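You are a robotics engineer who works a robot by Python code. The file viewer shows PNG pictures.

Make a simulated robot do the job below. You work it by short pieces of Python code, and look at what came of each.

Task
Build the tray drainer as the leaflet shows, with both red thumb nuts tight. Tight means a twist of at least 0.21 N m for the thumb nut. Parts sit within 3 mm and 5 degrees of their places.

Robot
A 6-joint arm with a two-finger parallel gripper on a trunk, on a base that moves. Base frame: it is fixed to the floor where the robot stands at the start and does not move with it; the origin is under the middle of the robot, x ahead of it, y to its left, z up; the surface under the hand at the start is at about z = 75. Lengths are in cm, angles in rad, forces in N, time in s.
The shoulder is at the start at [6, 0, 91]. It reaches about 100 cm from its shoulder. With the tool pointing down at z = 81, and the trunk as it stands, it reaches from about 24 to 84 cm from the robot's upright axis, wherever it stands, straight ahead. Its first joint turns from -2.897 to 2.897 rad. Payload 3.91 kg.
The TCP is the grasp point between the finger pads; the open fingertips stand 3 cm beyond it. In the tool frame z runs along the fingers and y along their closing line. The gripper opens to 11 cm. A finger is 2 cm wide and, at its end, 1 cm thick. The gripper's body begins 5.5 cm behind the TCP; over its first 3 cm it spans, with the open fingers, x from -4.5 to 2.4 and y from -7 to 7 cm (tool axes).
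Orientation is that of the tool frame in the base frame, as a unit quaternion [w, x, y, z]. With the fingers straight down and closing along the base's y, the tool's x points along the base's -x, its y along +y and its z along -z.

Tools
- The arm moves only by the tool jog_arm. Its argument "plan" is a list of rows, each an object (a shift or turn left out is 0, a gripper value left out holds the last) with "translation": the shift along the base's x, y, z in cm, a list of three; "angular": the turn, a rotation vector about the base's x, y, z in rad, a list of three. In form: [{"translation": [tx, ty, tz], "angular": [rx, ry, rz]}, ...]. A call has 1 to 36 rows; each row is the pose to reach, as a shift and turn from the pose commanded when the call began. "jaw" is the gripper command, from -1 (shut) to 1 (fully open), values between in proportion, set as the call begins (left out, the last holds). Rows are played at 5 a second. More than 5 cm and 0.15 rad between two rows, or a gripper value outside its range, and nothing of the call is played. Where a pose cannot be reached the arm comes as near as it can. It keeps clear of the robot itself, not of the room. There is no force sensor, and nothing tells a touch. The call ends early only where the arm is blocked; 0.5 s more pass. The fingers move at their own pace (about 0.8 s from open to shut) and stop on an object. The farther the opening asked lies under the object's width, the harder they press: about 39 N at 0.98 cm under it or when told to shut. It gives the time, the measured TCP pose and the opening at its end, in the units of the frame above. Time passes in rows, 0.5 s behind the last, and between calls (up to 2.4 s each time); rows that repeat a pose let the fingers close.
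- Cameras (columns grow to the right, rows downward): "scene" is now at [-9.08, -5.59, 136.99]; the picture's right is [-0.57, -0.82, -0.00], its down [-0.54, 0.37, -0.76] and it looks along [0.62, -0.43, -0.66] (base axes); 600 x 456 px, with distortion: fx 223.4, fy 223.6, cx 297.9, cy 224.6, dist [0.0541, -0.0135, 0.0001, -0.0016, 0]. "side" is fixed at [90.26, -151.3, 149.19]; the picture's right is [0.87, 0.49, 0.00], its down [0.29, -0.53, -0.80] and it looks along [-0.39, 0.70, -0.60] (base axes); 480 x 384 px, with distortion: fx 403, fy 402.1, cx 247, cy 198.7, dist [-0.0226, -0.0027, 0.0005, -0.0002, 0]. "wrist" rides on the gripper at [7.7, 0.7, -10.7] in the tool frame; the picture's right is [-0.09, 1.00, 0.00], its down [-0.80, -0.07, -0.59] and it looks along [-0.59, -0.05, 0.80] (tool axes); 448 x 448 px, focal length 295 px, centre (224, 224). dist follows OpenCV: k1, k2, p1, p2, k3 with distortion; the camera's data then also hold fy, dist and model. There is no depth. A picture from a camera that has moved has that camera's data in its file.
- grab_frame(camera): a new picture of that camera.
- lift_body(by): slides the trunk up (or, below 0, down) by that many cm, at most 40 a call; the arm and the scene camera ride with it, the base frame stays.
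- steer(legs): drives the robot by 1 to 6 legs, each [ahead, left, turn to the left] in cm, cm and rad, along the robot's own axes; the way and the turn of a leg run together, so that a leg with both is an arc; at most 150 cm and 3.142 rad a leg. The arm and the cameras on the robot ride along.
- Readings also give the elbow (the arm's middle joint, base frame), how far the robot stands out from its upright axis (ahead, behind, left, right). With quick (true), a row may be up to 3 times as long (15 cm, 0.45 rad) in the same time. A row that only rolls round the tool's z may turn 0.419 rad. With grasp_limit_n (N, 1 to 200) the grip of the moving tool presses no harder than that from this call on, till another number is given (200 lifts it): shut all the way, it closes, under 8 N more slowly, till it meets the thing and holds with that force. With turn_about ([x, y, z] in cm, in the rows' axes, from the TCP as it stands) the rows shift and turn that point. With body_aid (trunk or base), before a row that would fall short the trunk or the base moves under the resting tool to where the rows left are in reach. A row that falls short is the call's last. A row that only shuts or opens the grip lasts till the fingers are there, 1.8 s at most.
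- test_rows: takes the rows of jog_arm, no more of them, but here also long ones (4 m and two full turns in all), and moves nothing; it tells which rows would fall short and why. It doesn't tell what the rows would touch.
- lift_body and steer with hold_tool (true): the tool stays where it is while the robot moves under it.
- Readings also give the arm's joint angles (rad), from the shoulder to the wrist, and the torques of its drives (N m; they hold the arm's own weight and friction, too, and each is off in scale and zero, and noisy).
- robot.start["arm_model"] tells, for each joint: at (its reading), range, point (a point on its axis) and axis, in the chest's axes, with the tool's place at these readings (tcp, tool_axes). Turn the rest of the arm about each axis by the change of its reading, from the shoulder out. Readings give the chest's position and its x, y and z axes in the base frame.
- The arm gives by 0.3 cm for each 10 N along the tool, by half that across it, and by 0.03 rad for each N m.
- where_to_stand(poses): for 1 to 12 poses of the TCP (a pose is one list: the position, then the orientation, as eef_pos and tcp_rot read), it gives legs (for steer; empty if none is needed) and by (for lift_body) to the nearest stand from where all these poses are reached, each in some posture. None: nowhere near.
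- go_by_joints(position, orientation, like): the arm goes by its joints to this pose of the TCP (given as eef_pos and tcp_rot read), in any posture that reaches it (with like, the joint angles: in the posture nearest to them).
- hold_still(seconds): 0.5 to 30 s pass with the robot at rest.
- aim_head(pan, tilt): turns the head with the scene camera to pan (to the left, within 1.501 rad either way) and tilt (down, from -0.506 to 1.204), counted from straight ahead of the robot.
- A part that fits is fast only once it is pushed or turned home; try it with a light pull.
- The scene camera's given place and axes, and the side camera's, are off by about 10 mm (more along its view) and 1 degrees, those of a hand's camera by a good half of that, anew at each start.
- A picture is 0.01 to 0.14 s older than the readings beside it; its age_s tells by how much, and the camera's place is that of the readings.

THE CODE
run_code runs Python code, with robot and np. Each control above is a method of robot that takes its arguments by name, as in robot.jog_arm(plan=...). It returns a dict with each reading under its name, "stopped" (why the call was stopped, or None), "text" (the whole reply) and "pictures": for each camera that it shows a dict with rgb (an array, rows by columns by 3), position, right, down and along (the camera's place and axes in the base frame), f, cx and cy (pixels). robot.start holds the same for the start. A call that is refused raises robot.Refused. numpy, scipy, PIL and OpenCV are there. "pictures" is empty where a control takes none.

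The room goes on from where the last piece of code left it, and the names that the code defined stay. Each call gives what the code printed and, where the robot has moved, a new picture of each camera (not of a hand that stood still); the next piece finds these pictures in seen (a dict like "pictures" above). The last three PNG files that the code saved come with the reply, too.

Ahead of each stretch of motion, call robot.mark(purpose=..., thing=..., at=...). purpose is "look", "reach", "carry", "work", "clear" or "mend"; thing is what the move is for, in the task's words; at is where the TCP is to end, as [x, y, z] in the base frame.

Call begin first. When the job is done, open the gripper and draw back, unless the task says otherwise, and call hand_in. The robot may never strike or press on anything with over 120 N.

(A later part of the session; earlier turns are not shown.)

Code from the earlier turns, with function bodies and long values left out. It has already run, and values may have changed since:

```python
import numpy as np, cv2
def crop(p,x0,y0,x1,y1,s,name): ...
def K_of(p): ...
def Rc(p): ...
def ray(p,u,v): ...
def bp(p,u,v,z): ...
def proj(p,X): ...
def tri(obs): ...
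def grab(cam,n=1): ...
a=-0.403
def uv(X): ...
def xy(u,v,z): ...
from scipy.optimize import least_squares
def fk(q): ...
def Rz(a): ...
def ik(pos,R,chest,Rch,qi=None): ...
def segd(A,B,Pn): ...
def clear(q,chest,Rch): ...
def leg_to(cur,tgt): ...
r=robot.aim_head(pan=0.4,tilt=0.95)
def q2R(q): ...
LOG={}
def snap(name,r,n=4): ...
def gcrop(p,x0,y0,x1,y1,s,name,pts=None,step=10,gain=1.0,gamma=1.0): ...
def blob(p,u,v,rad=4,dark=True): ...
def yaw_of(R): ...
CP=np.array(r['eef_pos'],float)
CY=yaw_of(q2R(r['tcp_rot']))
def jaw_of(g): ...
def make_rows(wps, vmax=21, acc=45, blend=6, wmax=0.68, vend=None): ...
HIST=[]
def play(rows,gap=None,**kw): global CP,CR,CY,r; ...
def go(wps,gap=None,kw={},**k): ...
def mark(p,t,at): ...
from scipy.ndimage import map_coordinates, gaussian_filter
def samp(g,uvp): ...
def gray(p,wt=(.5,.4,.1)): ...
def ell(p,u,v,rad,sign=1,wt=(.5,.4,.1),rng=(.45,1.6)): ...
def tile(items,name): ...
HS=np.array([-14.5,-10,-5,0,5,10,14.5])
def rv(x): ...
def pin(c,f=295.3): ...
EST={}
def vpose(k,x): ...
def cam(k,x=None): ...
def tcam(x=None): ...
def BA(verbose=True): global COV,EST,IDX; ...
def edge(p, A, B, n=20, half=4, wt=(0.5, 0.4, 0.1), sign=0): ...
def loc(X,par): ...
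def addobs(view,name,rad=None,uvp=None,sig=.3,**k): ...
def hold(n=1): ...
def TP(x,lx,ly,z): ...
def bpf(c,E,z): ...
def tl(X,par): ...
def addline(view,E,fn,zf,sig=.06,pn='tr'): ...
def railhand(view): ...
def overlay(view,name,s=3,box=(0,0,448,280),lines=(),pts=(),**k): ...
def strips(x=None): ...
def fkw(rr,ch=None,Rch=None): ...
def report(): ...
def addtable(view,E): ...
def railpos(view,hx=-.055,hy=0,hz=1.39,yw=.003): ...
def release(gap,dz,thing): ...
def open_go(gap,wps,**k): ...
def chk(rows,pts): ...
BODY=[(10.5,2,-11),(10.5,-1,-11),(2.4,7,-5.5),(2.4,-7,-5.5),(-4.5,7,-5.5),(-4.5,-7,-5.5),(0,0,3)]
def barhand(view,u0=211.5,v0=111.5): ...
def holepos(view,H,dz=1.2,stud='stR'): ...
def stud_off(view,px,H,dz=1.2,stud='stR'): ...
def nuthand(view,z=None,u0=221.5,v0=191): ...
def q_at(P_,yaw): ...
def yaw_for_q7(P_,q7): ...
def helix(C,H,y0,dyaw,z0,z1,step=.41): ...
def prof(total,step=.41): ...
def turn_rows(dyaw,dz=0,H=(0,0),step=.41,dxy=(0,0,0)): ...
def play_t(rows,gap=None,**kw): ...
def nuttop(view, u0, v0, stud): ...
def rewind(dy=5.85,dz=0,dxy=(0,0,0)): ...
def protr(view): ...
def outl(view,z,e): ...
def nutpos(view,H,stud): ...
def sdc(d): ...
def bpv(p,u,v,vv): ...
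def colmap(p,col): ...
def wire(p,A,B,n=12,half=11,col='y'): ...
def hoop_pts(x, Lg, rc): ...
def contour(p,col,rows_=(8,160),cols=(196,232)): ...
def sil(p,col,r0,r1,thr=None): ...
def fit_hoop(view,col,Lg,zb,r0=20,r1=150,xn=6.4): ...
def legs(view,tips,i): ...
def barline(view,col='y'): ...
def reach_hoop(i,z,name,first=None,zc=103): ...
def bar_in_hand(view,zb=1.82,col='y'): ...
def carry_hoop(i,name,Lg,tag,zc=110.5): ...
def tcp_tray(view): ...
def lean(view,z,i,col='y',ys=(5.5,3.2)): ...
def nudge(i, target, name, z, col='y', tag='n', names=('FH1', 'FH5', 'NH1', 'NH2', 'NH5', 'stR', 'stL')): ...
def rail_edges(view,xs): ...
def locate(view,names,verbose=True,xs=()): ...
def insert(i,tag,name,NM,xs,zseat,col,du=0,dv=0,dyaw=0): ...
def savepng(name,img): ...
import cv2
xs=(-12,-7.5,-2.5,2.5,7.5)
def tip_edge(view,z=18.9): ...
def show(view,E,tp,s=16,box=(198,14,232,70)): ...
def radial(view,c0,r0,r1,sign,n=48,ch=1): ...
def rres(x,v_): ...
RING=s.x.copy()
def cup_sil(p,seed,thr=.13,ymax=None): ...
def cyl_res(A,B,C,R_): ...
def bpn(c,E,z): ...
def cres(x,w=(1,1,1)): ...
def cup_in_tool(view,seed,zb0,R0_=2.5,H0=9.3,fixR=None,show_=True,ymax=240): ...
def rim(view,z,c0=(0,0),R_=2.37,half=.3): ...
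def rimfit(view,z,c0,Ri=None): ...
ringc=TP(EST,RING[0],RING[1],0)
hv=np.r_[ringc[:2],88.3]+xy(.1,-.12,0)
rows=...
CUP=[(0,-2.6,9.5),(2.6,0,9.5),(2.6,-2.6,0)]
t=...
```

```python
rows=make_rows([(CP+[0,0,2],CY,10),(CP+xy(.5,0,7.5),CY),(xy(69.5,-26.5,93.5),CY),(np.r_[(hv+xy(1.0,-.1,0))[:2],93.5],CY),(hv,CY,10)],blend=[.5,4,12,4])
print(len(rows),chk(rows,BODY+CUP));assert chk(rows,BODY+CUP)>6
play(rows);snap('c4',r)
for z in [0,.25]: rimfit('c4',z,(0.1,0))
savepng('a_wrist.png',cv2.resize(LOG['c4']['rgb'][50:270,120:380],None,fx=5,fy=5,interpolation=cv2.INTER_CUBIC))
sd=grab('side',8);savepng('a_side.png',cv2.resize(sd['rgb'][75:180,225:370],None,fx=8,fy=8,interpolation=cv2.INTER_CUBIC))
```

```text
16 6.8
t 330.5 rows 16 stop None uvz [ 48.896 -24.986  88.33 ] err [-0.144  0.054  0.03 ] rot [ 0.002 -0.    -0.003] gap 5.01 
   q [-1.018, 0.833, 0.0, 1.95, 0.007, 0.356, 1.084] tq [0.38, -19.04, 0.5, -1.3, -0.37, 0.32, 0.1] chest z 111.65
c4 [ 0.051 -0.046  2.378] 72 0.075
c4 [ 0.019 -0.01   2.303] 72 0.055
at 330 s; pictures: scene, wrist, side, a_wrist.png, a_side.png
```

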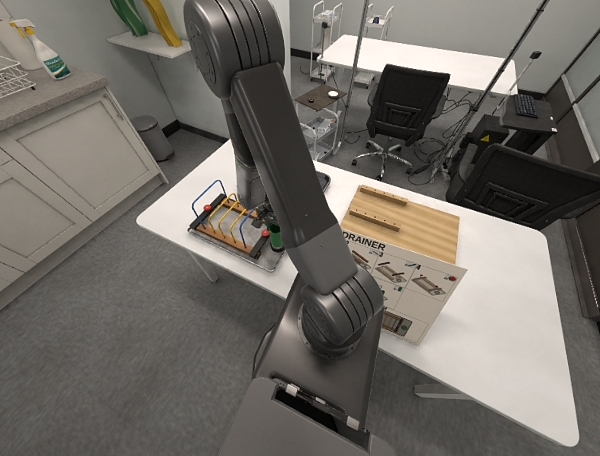

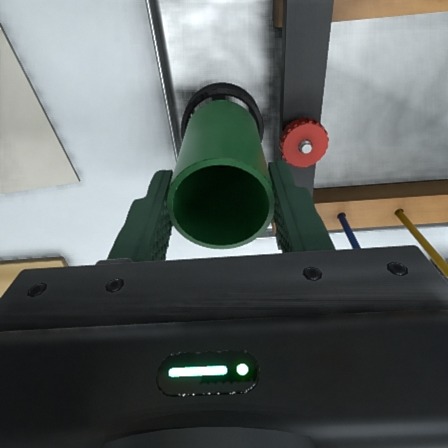

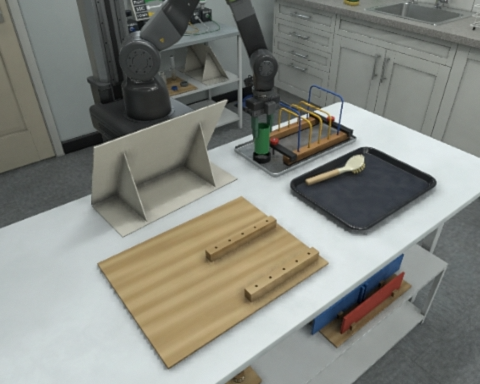

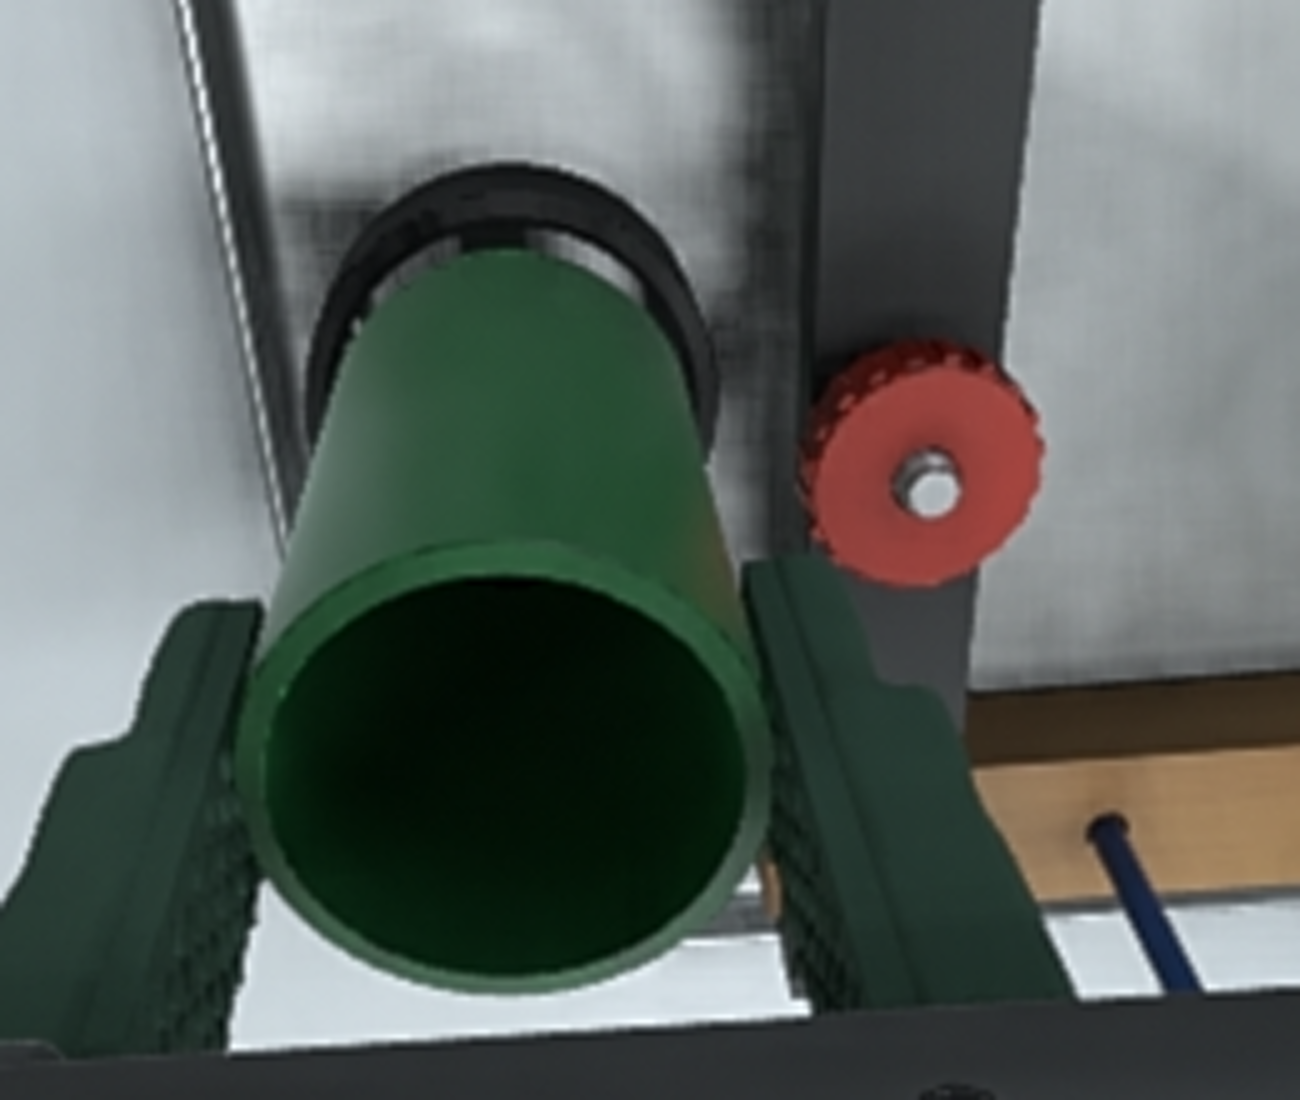

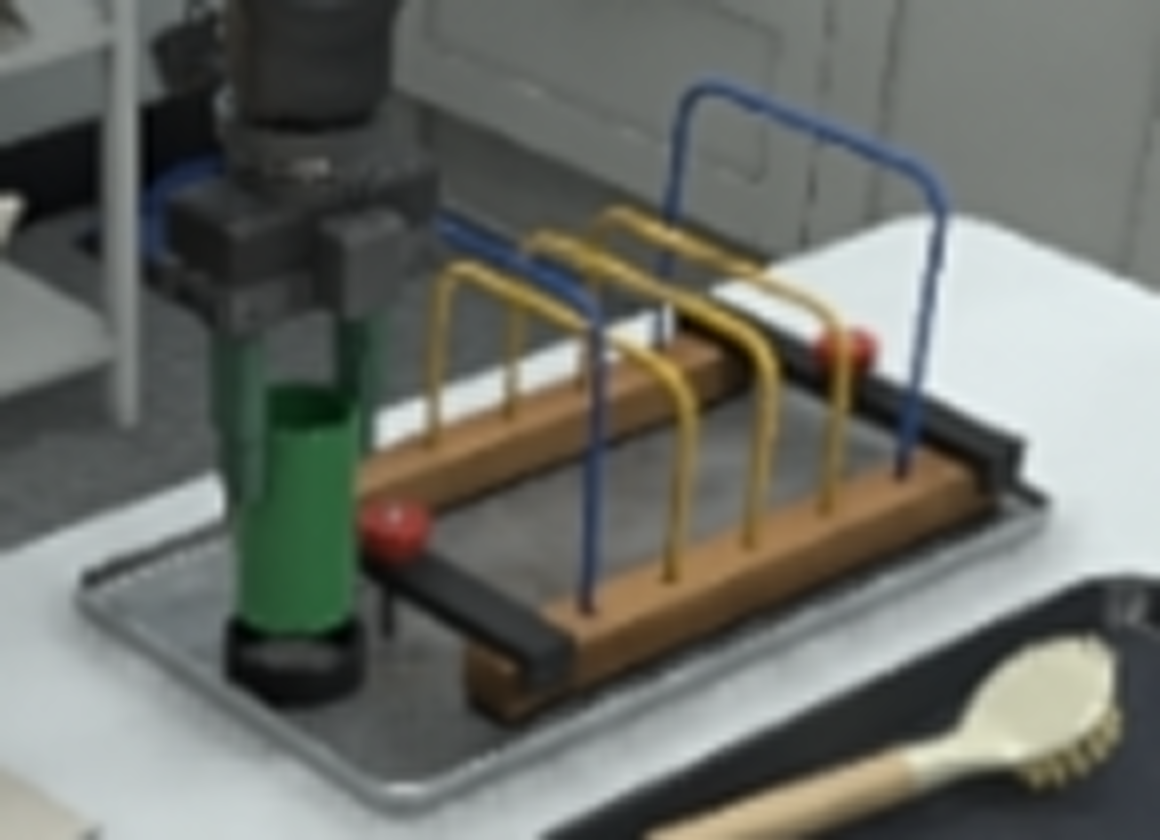

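```python
snap('c4',r,8)
locate('c4',['stR'],xs=(-12,-7.5));t,R=vpose('c4',EST);rt=R.T@(TP(EST,RING[0],RING[1],RING[4])-t);print('ring top in tool',rt.round(3),'tcp',uv(t))
tc=tcam()
def arc(view,c0,R_,z,ths,img,sign,half=.25,mn=.5):
    E=[]
    for th in np.radians(ths):
        rr=np.linspace(R_-half,R_+half,61);Q=proj(tc,np.c_[c0[0]+rr*np.cos(th),c0[1]+rr*np.sin(th),np.full(61,z)])
        gr=np.gradient(gaussian_filter(samp(img,Q),3))*sign;k=gr.argmax()
        if 3<k<57 and gr[k]>mn: E.append(Q[k])
    return np.array(E)
def foot(view,Rc_,zt,zb=9.5):
    I=gaussian_filter(LOG[view]['rgb'].astype(float),(.5,.5,0));ch=I[...,1]-I[...,0]
    Eb=arc(view,(.1,0),2.58,zb,np.linspace(-62,70,34),ch,-1,half=.35,mn=.2)
    s=least_squares(lambda x:(np.linalg.norm(bpf(tc,Eb,x[2])[:,:2]-x[:2],axis=1)-Rc_)/.03,[.1,0,zb],loss='cauchy')
    print(view,'foot free',Rc_,s.x.round(3),(s.fun.std()*.03).round(3),len(Eb))
    for z in (9.2,9.5,9.8):
        s=least_squares(lambda x:(np.linalg.norm(bpf(tc,Eb,z)[:,:2]-x[:2],axis=1)-Rc_)/.03,[.1,0],loss='cauchy');print('   z',z,s.x.round(3),(s.fun.std()*.03).round(3))
    return Eb
for v_ in ['c3','c4']:
    for Rc_ in (2.55,2.6): Eb=foot(v_,Rc_,0)
I=gaussian_filter(LOG['c4']['rgb'][...,0].astype(float),.5)
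Eo=arc('c4',rt[:2],3.19,rt[2]+1.8,np.linspace(-50,55,26),I,1,half=.35)
s=least_squares(lambda x:(np.min([np.linalg.norm(bpf(tc,Eo,z)[:,:2]-x[:2],axis=1) for z in np.linspace(rt[2],rt[2]+1.82,9)],0)-RING[3])/.03,rt[:2],loss='cauchy');print('ring from outer arc',s.x.round(3),s.fun.std()*.03,len(Eo))
S=7;x0,y0=165,70;im=cv2.resize((255*(LOG['c4']['rgb'][y0:190,x0:285]/255.)**.6).astype(np.uint8),None,fx=S,fy=S,interpolation=cv2.INTER_CUBIC).copy();g=lambda q:(int((q[0]-x0+.5)*S),int((q[1]-y0+.5)*S));th=np.linspace(0,2*np.pi,80)
for c_,R_,z,col in [(rt,RING[3],rt[2],(255,255,0)),(rt,RING[2],rt[2],(255,255,0)),(rt,RING[3],rt[2]+1.82,(0,255,255)),((.1,0),2.58,9.5,(255,0,255))]:
    cv2.polylines(im,[np.array([g(q) for q in proj(tc,np.c_[c_[0]+R_*np.cos(th),c_[1]+R_*np.sin(th),np.full(80,z)])],np.int32)],True,col,1)
for e in np.vstack([Eb,Eo]): cv2.circle(im,g(e),2,(255,0,0),-1)
savepng('a_cupfit.png',im)
```

```text
resid {'stR': [0.0, -0.1]} [ 0.01 -0.01  0.03 -0.03] 
   pose fix [-0.003  0.012 -0.   ] [-0.03  -0.05   0.127]
ring top in tool [-0.051  0.032 10.896] tcp [ 48.893 -24.974  88.33 ]
c3 foot free 2.55 [0.242 0.044 9.046] 0.01 34
   z 9.2 [0.207 0.041] 0.011
   z 9.5 [0.139 0.034] 0.016
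   z 9.8 [0.069 0.025] 0.023
c3 foot free 2.6 [0.092 0.03  9.45 ] 0.01 34
   z 9.2 [0.148 0.035] 0.012
   z 9.5 [0.081 0.029] 0.01
   z 9.8 [0.013 0.023] 0.014
c4 foot free 2.55 [0.334 0.04  8.736] 0.024 34
   z 9.2 [0.233 0.025] 0.028
   z 9.5 [ 0.159 -0.003] 0.034
   z 9.8 [ 0.087 -0.022] 0.042
c4 foot free 2.6 [0.186 0.027 9.135] 0.025 34
   z 9.2 [0.173 0.026] 0.025
   z 9.5 [0.108 0.017] 0.028
   z 9.8 [ 0.034 -0.009] 0.032
ring from outer arc [-0.04   0.003] 0.044079171366239886 26
at 330 s; pictures: a_cupfit.png
```

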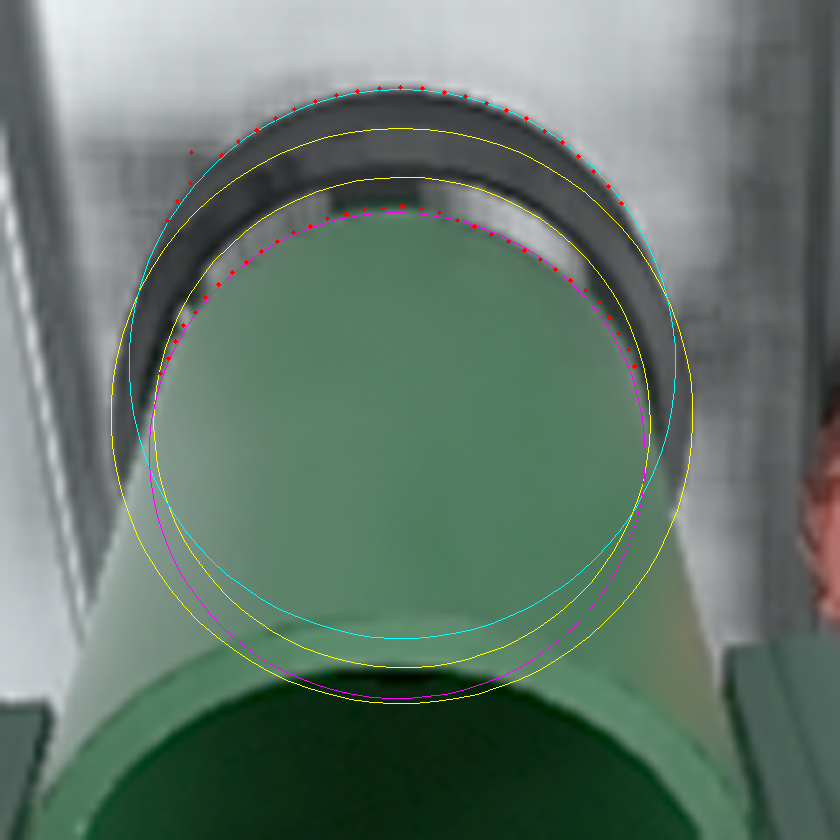

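```python
p0=xy(49.08,-25.09,0);mark('carry','green cup',np.r_[p0[:2],85.05])
go([(np.r_[p0[:2],87.3],CY),(np.r_[p0[:2],86.1],CY,2.5)],vmax=4,blend=.3);snap('c5',r)
locate('c5',['stR'],xs=(-12,-7.5));t,R=vpose('c5',EST);rt=R.T@(TP(EST,RING[0],RING[1],RING[4])-t);print('ring top in tool',rt.round(3),'tcp',uv(t));rimfit('c5',.25,(0,0))
if r['eef_pos'][2]-CP[2]<.35 and r['joint torques'][1]<-18 and rt[2]<9.1:
    mark('work','green cup',np.r_[p0[:2],85.05])
    go([(np.r_[p0[:2],85.2],CY),(np.r_[p0[:2],84.7],CY,1.5)],vmax=3,blend=.15);snap('c6',r)
    locate('c6',['stR'],xs=(-12,-7.5));t,R=vpose('c6',EST);rt=R.T@(TP(EST,RING[0],RING[1],RING[4])-t);print('ring top in tool',rt.round(3),'tcp',uv(t));rimfit('c6',.25,(0,0))
v_='c6' if 'c6' in LOG else 'c5'
savepng('a_wrist.png',cv2.resize(LOG[v_]['rgb'][50:270,120:380],None,fx=5,fy=5,interpolation=cv2.INTER_CUBIC))
sd=grab('side',8);savepng('a_side.png',cv2.resize(sd['rgb'][75:180,225:370],None,fx=8,fy=8,interpolation=cv2.INTER_CUBIC))
```

```text
t 331.7 rows 5 stop None uvz [ 49.071 -24.911  86.23 ] err [-0.009  0.179  0.13 ] rot [ 0.002 -0.    -0.003] gap 5.01 
   q [-1.012, 0.894, 0.0, 1.939, 0.007, 0.305, 1.079] tq [1.31, -20.25, 0.59, -0.67, -0.26, 0.34, 0.04] chest z 111.65
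   resid {'stR': [-0.2, -0.1]} [ 0.03 -0.   -0.01] 
   pose fix [ 0.014 -0.054 -0.029] [-0.338  0.117 -0.032]
ring top in tool [0.141 0.031 8.768] tcp [ 49.085 -24.965  86.201]
c5 [ 0.024 -0.01   2.308] 72 0.011
t 332.8 rows 4 stop None uvz [ 49.022 -24.899  85.11 ] err [-0.058  0.191  0.41 ] rot [ 0.002 -0.002 -0.003] gap 5.01 
   q [-1.014, 0.929, 0.0, 1.934, 0.003, 0.276, 1.084] tq [1.6, -17.88, 0.62, -0.2, -0.08, 0.37, 0.02] chest z 111.66
   resid {'stR': [-0.2, -0.1]} [ 0.04  0.01 -0.05] 
   pose fix [-0.014 -0.05  -0.072] [-0.481  0.431  0.25 ]
ring top in tool [0.078 0.016 7.604] tcp [ 49.008 -24.949  85.038]
c6 [ 0.024 -0.008  2.309] 72 0.011
at 333 s; pictures: scene, wrist, side, a_wrist.png, a_side.png
```

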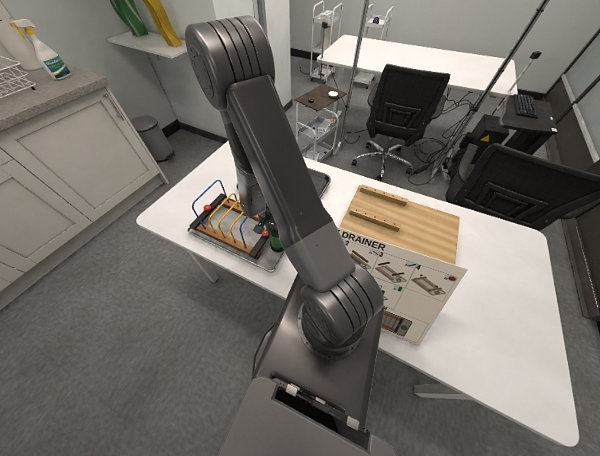

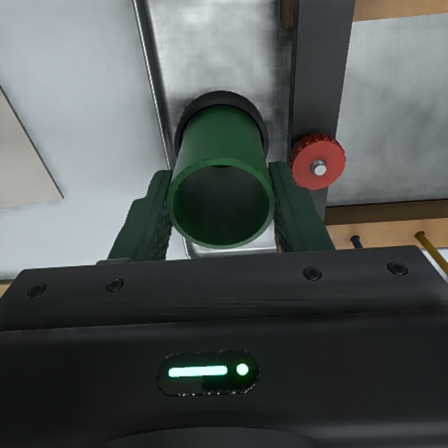

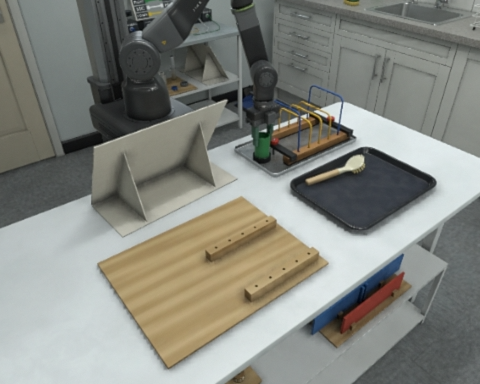

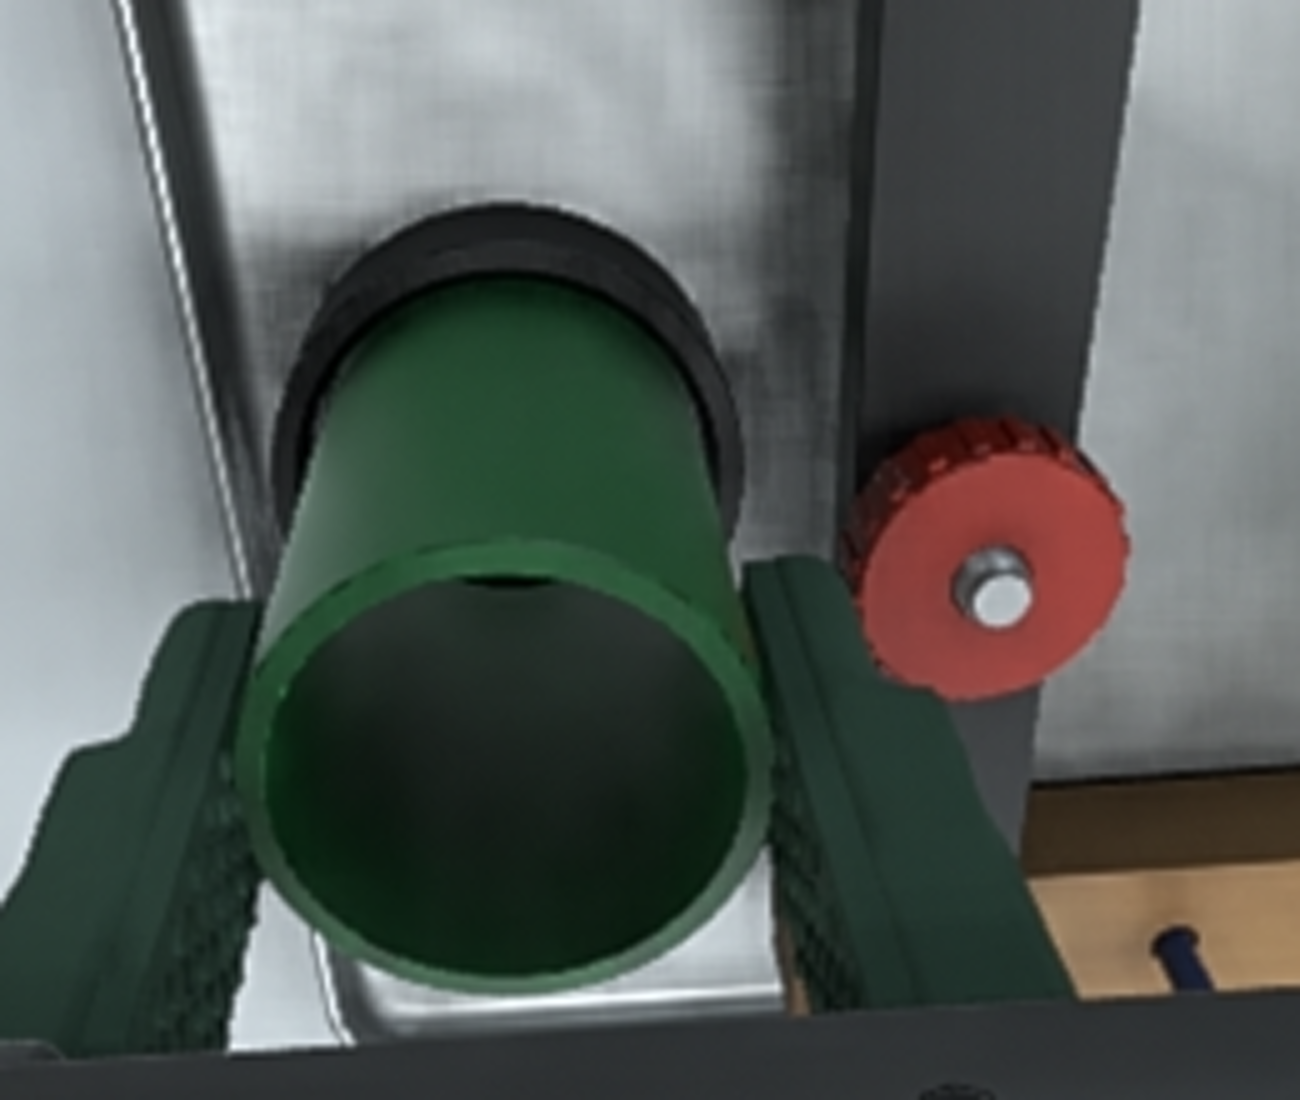

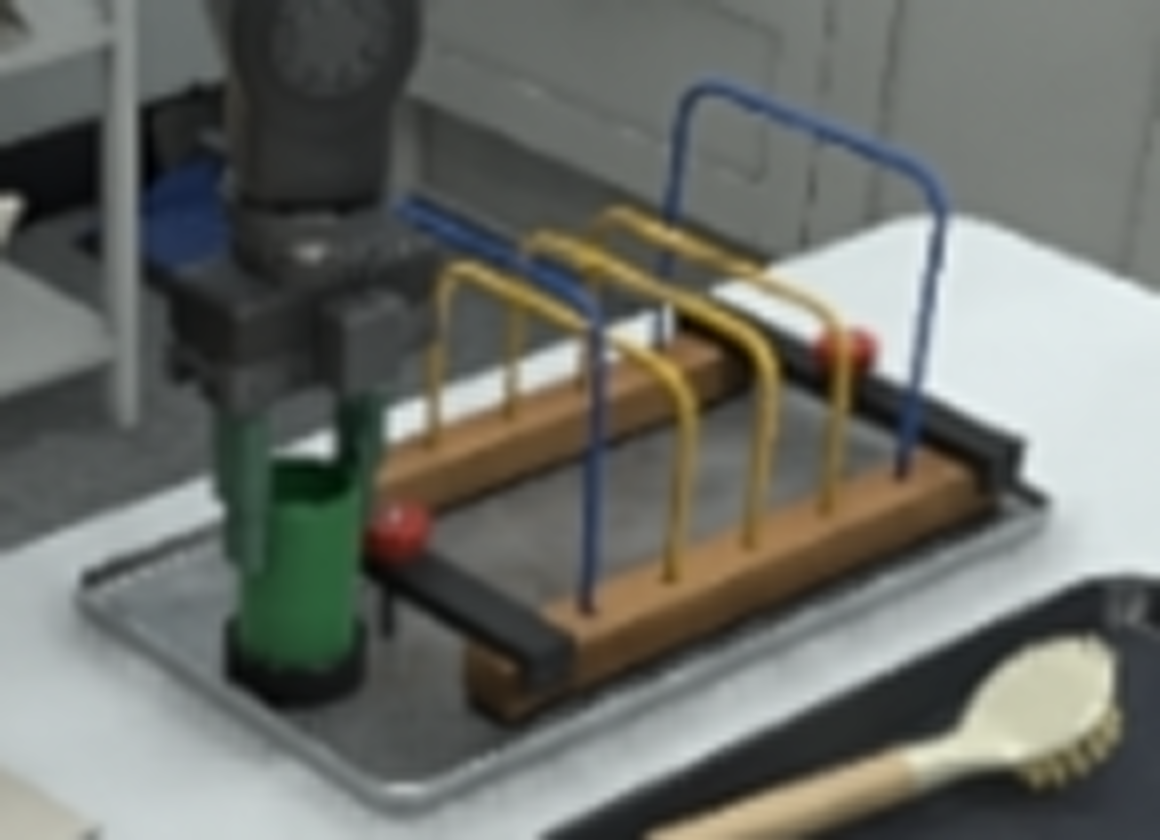

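```python
fin=xy(46.5,-12,111);mark('clear','green cup',fin)
play(hold(1),gap=6.8,grasp_limit_n=200)
assert r['finger_gap']>6.3
rows=make_rows([(CP+[0,0,3.5],CY,10),(np.r_[CP[:2],104],CY),(fin,CY)],blend=[.5,5])
print(len(rows),chk(rows,BODY));print(np.array([np.r_[uv(w[:3]),w[3]-a] for w in rows]).round(2));assert chk(rows,BODY)>6
play(rows);snap('f1',r,8)
savepng('a_wrist.png',cv2.resize(LOG['f1']['rgb'][:280],None,fx=3,fy=3,interpolation=cv2.INTER_CUBIC))
sd=grab('side',12);savepng('a_side.png',cv2.resize(sd['rgb'][75:180,225:370],None,fx=8,fy=8,interpolation=cv2.INTER_CUBIC))
```

```text
t 333.4 rows 1 stop None uvz [ 49.038 -24.936  84.88 ] err [-0.042  0.154  0.18 ] rot [ 0.     0.    -0.003] gap 6.83 
   q [-1.014, 0.932, 0.0, 1.936, 0.003, 0.274, 1.082] tq [1.29, -20.12, 0.6, -0.4, -0.19, 0.3, 0.03] chest z 111.64
12 7.0
[[ 49.08 -25.09  85.5    0.  ]
 [ 49.08 -25.09  87.36   0.  ]
 [ 49.08 -25.09  89.77   0.  ]
 [ 49.08 -25.09  93.54   0.  ]
 [ 49.08 -25.09  97.5    0.  ]
 [ 49.02 -24.79 101.43   0.  ]
 [ 48.65 -22.9  104.75   0.  ]
 [ 48.01 -19.66 106.9    0.  ]
 [ 47.36 -16.37 108.66   0.  ]
 [ 46.88 -13.94 109.96   0.  ]
 [ 46.6  -12.49 110.74   0.  ]
 [ 46.5  -12.   111.     0.  ]]
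t 337.0 rows 12 stop None uvz [ 46.537 -11.957 111.13 ] err [0.037 0.043 0.13 ] rot [-0.    -0.002 -0.003] gap 6.83 
   q [-1.189, 0.501, 0.0, 1.524, 0.002, 1.115, 1.262] tq [0.82, -17.87, 0.48, -7.03, -0.87, 0.4, 0.08] chest z 111.65
at 337 s; pictures: scene, wrist, side, a_wrist.png, a_side.png
```

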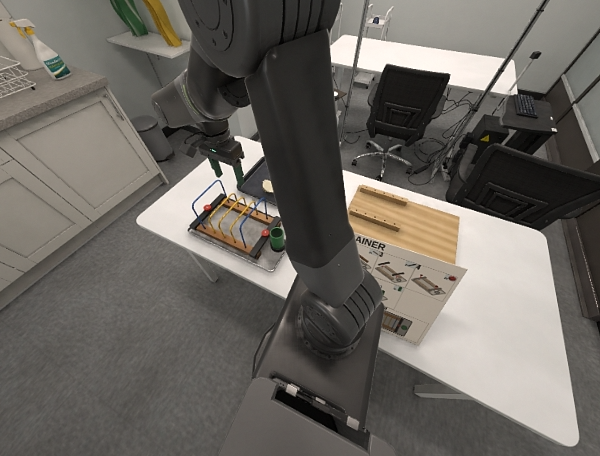

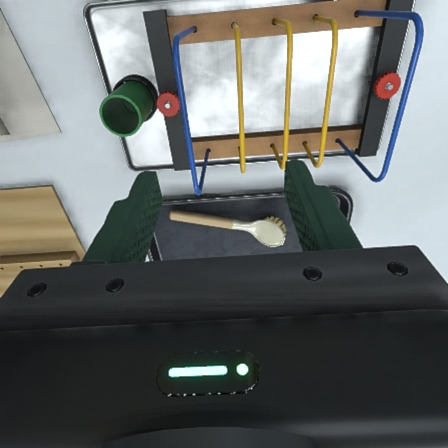

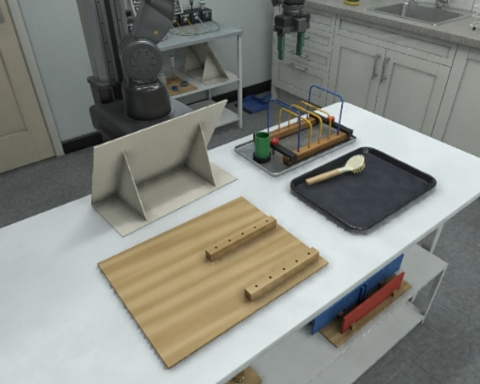

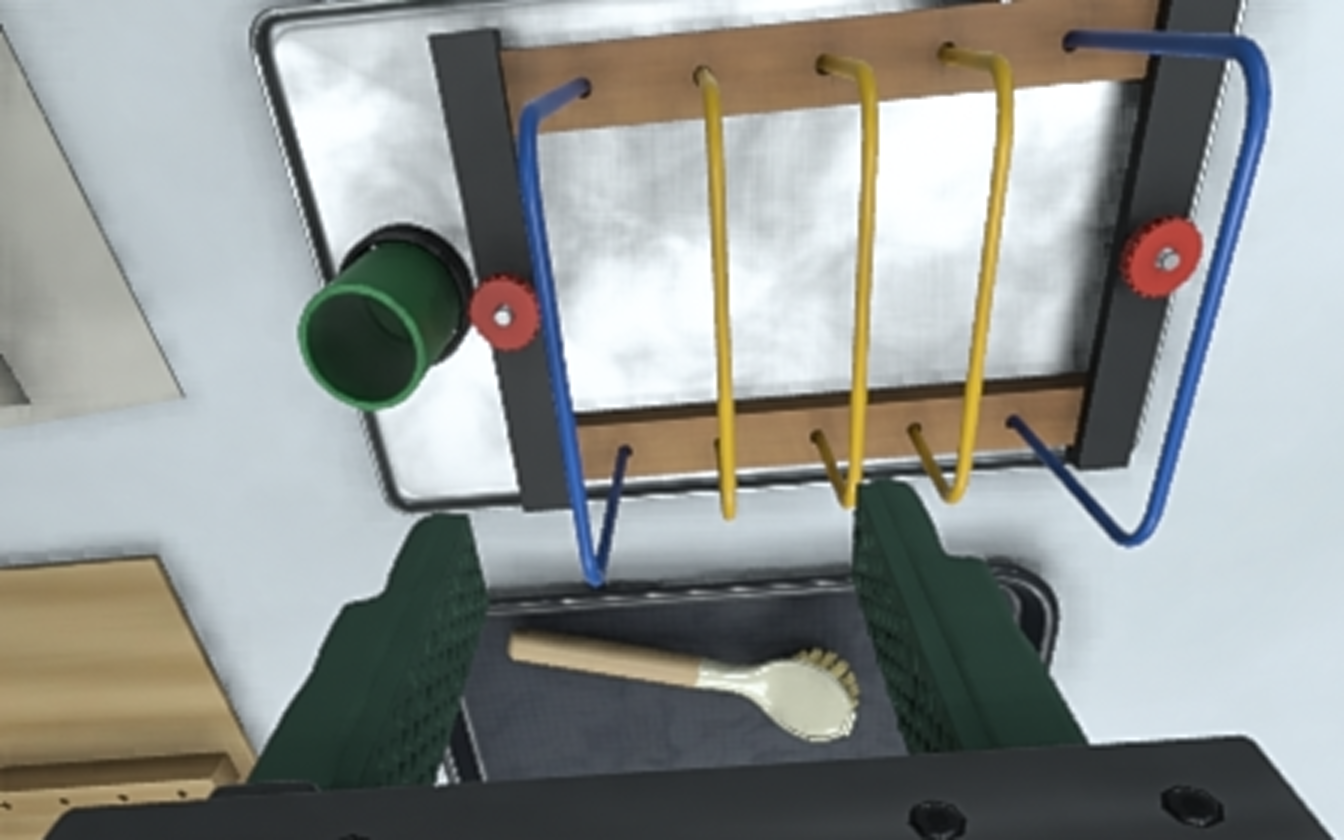

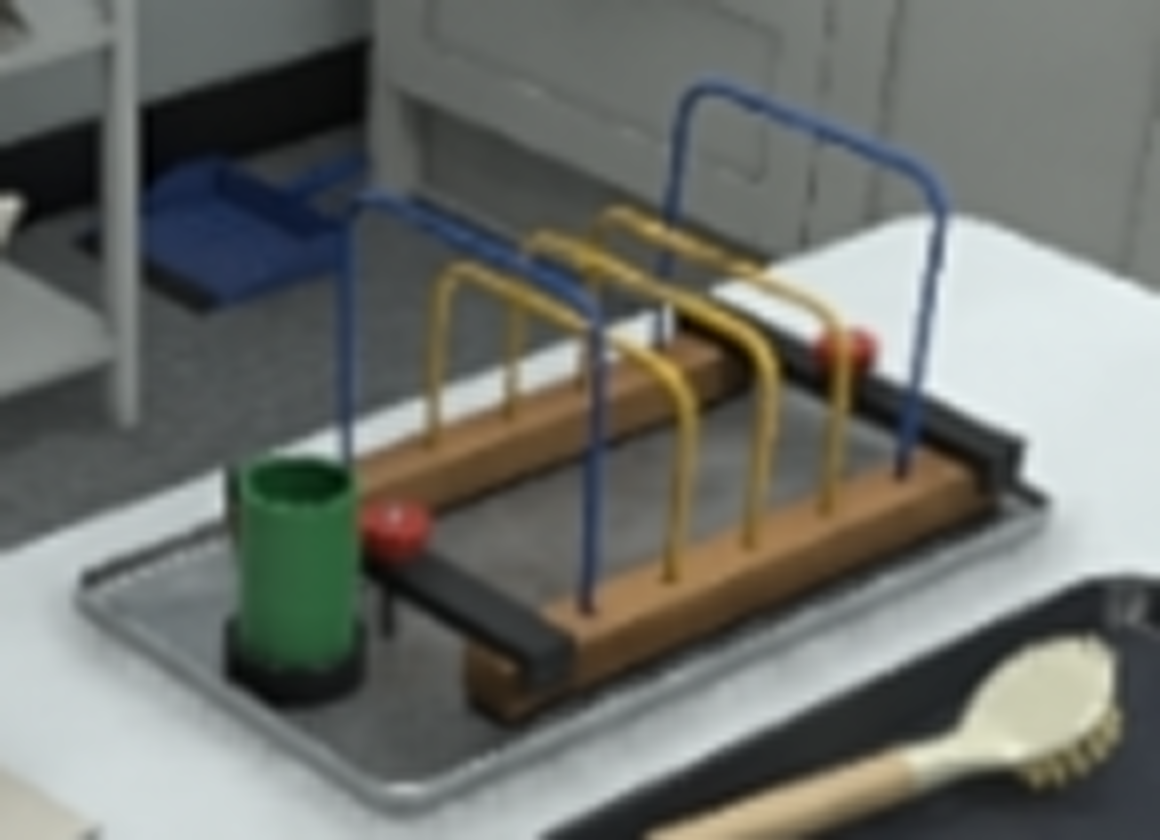

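```python
locate('f1',['stR','stL'],xs=(-12,-7.5,-2.5,2.5,7.5,12))
zy=[h['cp'] for h in HIST]
print('yellow TCP seats',[uv(LOG[v_]['tcp']).round(2) for v_ in ['h8','h11','i6','i8','j4','j6'] if v_ in LOG])
for i,z,col in [(1,93.15,'b'),(2,88.2,'y'),(3,88.2,'y'),(4,88.2,'y'),(5,93.15,'b')]:
    lean('f1',z,i,col,ys=(4.5,-4.5))
c=cam('f1');I=gaussian_filter(LOG['f1']['rgb'][...,1].astype(float),.4);C0=TP(EST,RING[0],RING[1],84.8);E=[]
for th in np.linspace(0,2*np.pi,48,endpoint=False):
    rr=np.linspace(1.9,2.5,61);Q=proj(c,C0+np.c_[rr*np.cos(th),rr*np.sin(th),0*rr]);gr=np.gradient(gaussian_filter(samp(I,Q),3));k=gr.argmax()
    if 2<k<58:E.append(Q[k])
s=least_squares(lambda x:(np.linalg.norm(bpf(c,np.array(E),84.8)[:,:2]-x[:2],axis=1)-x[2])/.03,[*C0[:2],2.3],loss='cauchy');print('cup rim in tray',tl(np.r_[s.x[:2],84.8],EST['tr']),s.x[2],'ring',RING[:2])
import os;print([f for f in os.listdir('.') if f.endswith('.png')][:80])
st=robot.start['pictures']['scene']['rgb'];savepng('a_start.png',cv2.resize(st,None,fx=2,fy=2,interpolation=cv2.INTER_CUBIC))
savepng('a_side0.png',np.hstack([cv2.resize(q,None,fx=1.5,fy=1.5,interpolation=cv2.INTER_CUBIC) for q in (robot.start['pictures']['side']['rgb'],sd['rgb'])]))
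sc=grab('scene',12);savepng('a_leaf.png',cv2.resize(sc['rgb'][225:355,345:475],None,fx=8,fy=8,interpolation=cv2.INTER_CUBIC))
```

```text
resid {'stR': [0.3, 0.3], 'stL': [-0.1, 0.2]} [-0.    0.04 -0.02  0.01  0.32 -0.04  0.02 -0.03  0.03 -0.05 -0.03 -0.05] 
   pose fix [-0.018  0.015 -0.042] [0.101 1.081 1.924]
yellow TCP seats [array([47.26, -0.05, 90.04]), array([47.27, -1.09, 90.16]), array([47.11, -5.18, 90.14]), array([47.2 , -3.91, 90.27]), array([47.47, -9.78, 90.38]), array([47.34, -9.86, 90.12])]
f1 hoop 1 top bar offset [-0.77 -0.75 -0.78 -0.73 -0.75 -0.72]
f1 hoop 2 top bar offset [-0.04 -0.05 -0.07 -0.06 -0.06 -0.15]
f1 hoop 3 top bar offset [0.17 0.16 0.16 0.17 0.19 0.18]
f1 hoop 4 top bar offset [-0.36 -0.36 -0.36 -0.37 -0.32 -0.33]
f1 hoop 5 top bar offset [0.22 0.23 0.23 0.23 0.24 0.25]
cup rim in tray [[-20.052  -0.029]] 2.267698721190485 ring [-19.993  -0.035]
['a_wrist.png', 'a.png', 'a_cup.png', 'c.png', 'a_cup2.png', 'a_cupfit.png', 'a_scene.png', 'a_ring.png', 'a_cmp.png', 'a_side.png', 'b.png']
at 337 s; pictures: a_start.png, a_side0.png, a_leaf.png
```

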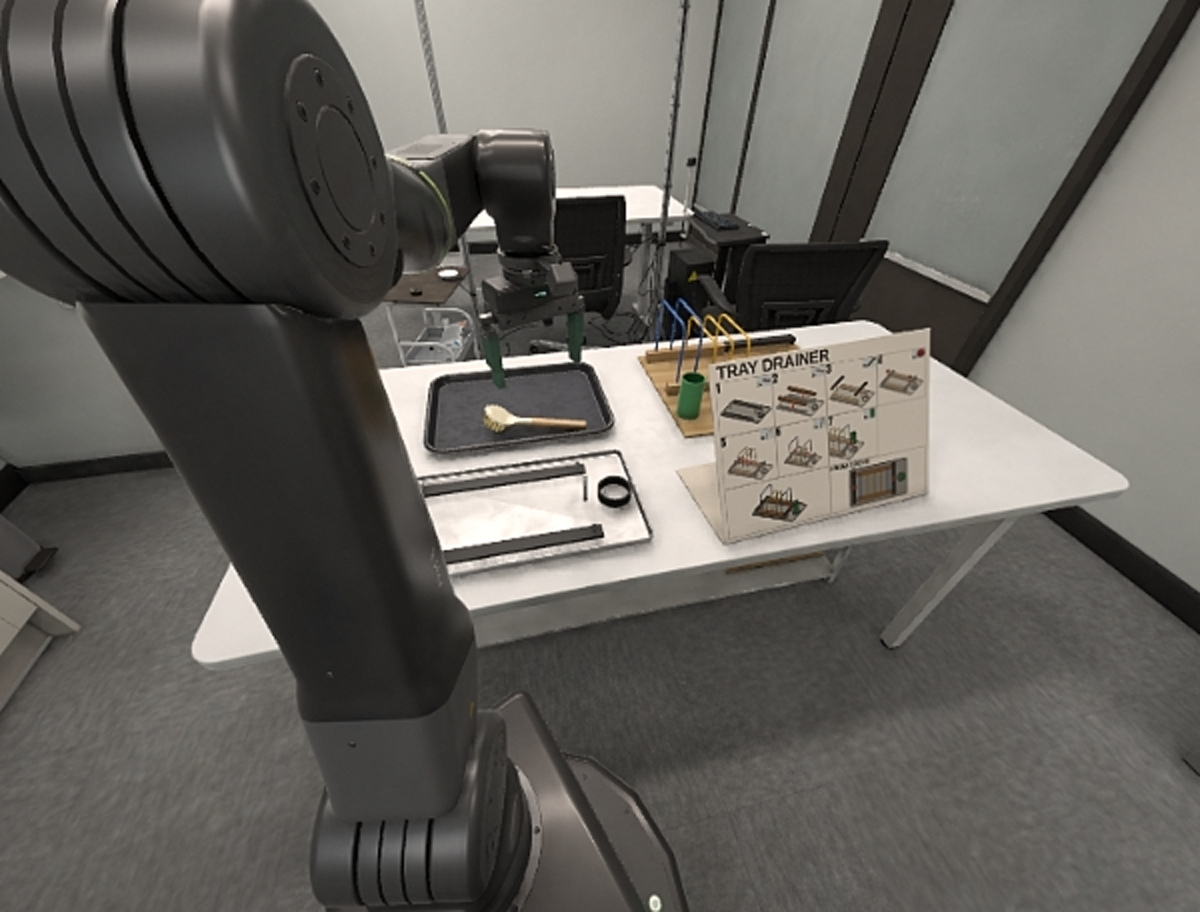

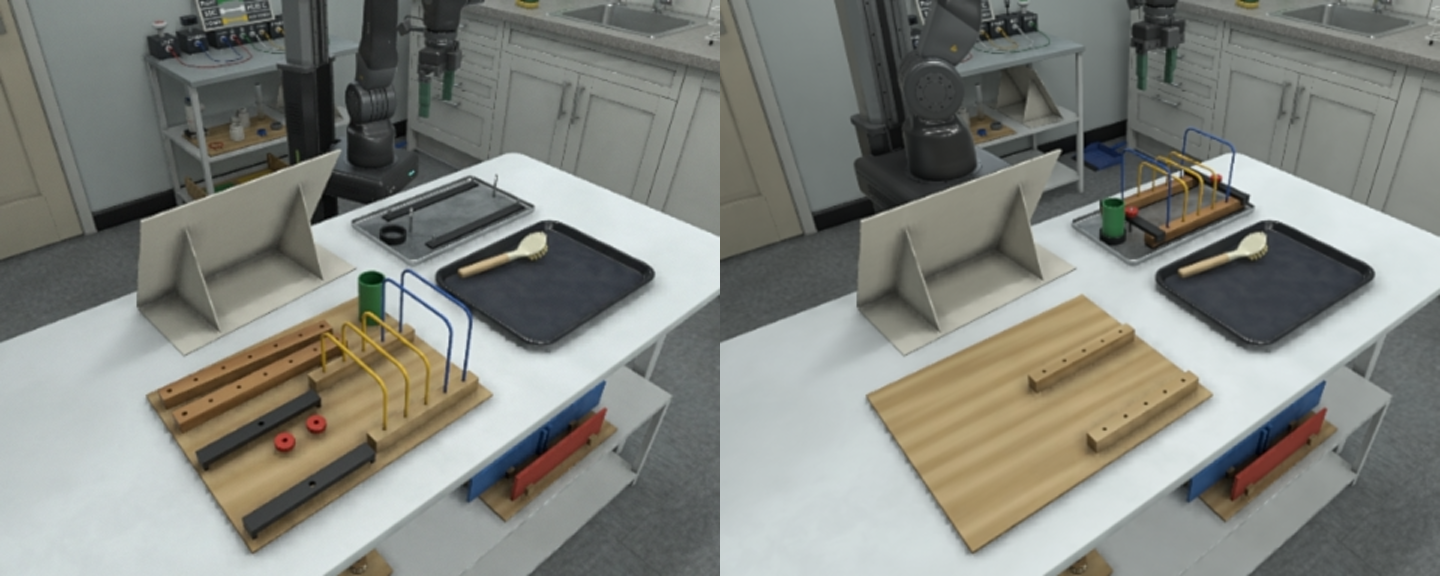

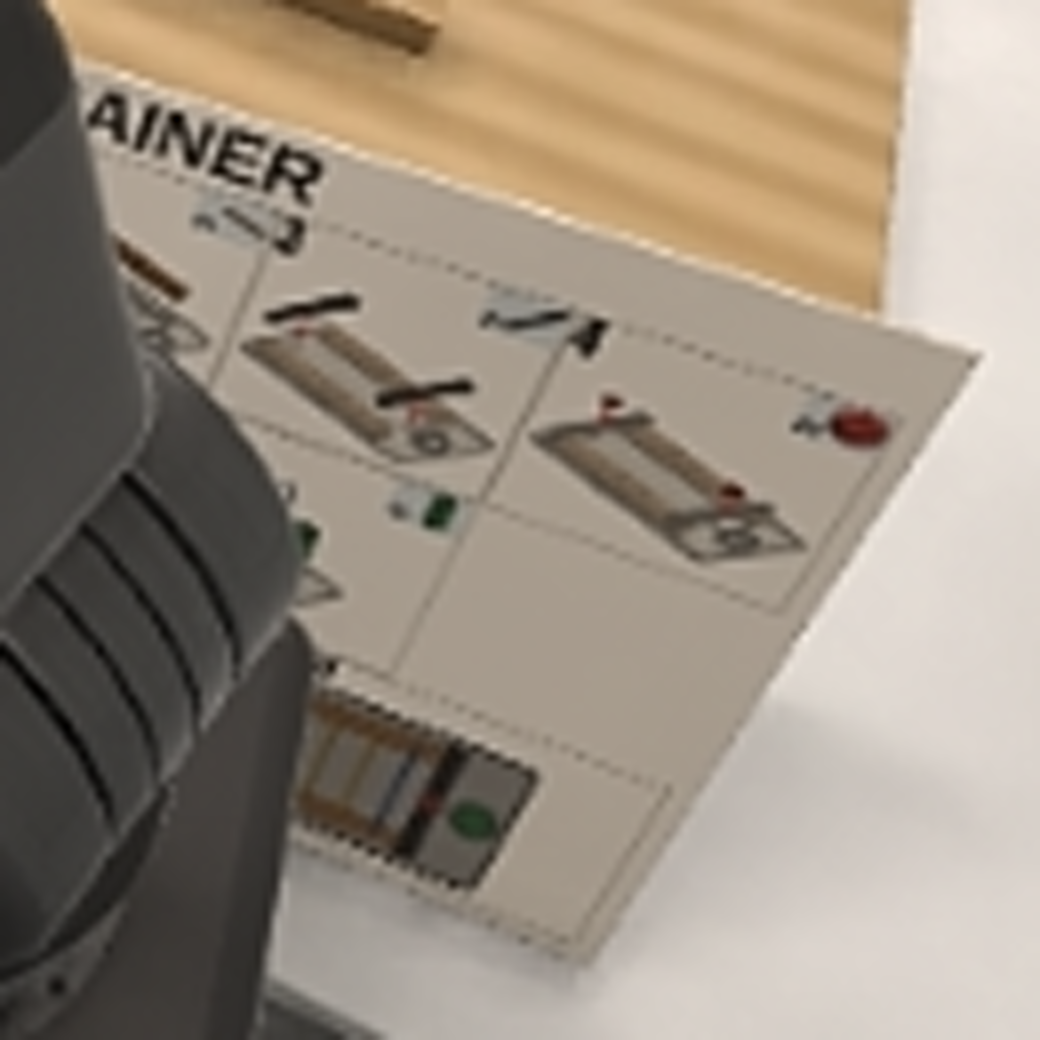

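```python
GP=3.0;g_=GP/2-.304
def at_x(x,z=94.95): return TP(EST,x-.12,1.62,z)   # commanded point for a true tray x
xin=HS[1]-.75;xpre=HS[1]-.91-g_;xend=HS[1]+.15+g_
mark('mend','blue hoop',at_x(xend))
rows=make_rows([(at_x(xin-.1,101),CY),(at_x(xin-.1,97.5),CY,10),(at_x(xin-.2),CY,6),(at_x(xpre+.3),CY,3),(at_x(xpre),CY,1.2)],blend=[4,.5,.7,.05])
print(len(rows),chk(rows,BODY));print(np.array([np.r_[tl(w[:3],EST['tr'])[0],w[2]] for w in rows]).round(2))
play(rows,gap=GP);snap('n1',r);locate('n1',['stR'],xs=xs);tcp_tray('n1');lean('n1',93.1,1,'b')
```

```text
11 15.0
[[ -7.35   2.35 110.3 ]
 [ -8.17   2.19 108.2 ]
 [ -9.47   1.92 104.84]
 [-10.57   1.7  101.64]
 [-10.97   1.62  99.3 ]
 [-10.97   1.62  97.53]
 [-11.01   1.62  96.36]
 [-11.1    1.62  95.29]
 [-11.62   1.62  94.95]
 [-12.03   1.62  94.95]
 [-12.23   1.62  94.95]]
t 339.6 rows 11 stop None uvz [ 47.17  -17.188  95.09 ] err [-0.116 -0.035  0.14 ] rot [-0.    -0.002 -0.003] gap 3.03 
   q [-1.138, 0.717, 0.0, 1.78, 0.002, 0.644, 1.208] tq [1.12, -19.45, 0.61, -3.76, -0.64, 0.43, 0.07] chest z 111.65
   resid {'stR': [0.3, 0.3]} [ 0.03  0.02 -0.24  0.02  0.02 -0.01 -0.05] 
   pose fix [ 0.021  0.044 -0.014] [-0.106  0.08   1.32 ]
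n1 bar in tray [-12.217   1.712] cmd [-12.226   1.62 ] yaw err 0.0019
n1 hoop 1 top bar offset [-1.03 -1.05 -1.05 -1.04 -1.04 -1.04]
at 340 s; pictures: scene, wrist, side
```

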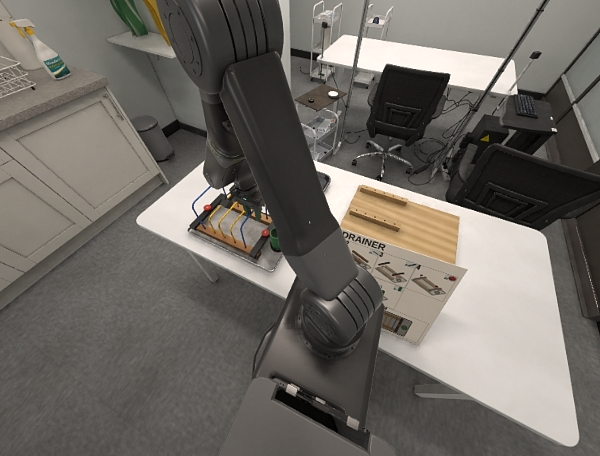

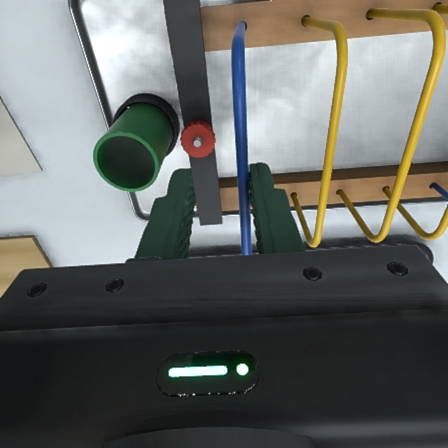

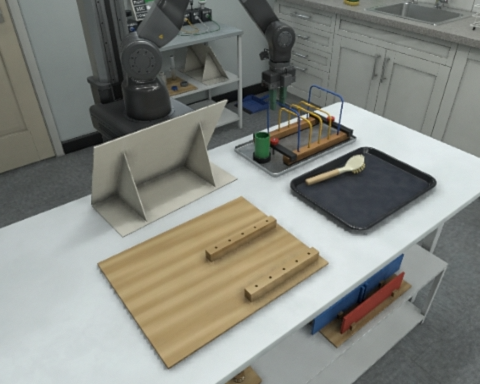

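```python
xe=HS[1]+.10+1.19
xsq=[-11.7,-10.8,-9.9,xe-.7,xe-.38,xe-.15,xe]
rows=np.array([np.r_[TP(EST,x,1.62,CP[2]),CY] for x in xsq]);mark('mend','blue hoop',rows[-1,:3])
play(rows);snap('n2',r);locate('n2',['stR'],xs=xs);tcp_tray('n2');lean('n2',93.1,1,'b')
savepng('a_cmp.png',cv2.resize(np.hstack([LOG[v_]['rgb'][10:260,160:280] for v_ in ['n1','n2']]),None,fx=4,fy=4,interpolation=cv2.INTER_CUBIC))
```

```text
t 341.3 rows 7 stop None uvz [ 47.261 -13.551  94.95 ] err [-0.026  0.086  0.   ] rot [ 0.     0.002 -0.003] gap 3.03 
   q [-1.164, 0.761, 0.0, 1.684, 0.002, 0.696, 1.236] tq [0.75, -20.43, 0.63, -4.48, -0.62, 0.33, 0.08] chest z 111.65
   resid {'stR': [-0.1, 0.2]} [-0.    0.01  0.01  0.01  0.    0.03 -0.02 -0.05] 
   pose fix [ 0.02  -0.02  -0.006] [-0.682  0.235  0.65 ]
n2 bar in tray [-8.647  1.629] cmd [-8.71  1.62] yaw err 0.0012
n2 hoop 1 top bar offset [0.17 0.17 0.17 0.17 0.16 0.17]
at 341 s; pictures: scene, wrist, side, a_cmp.png
```

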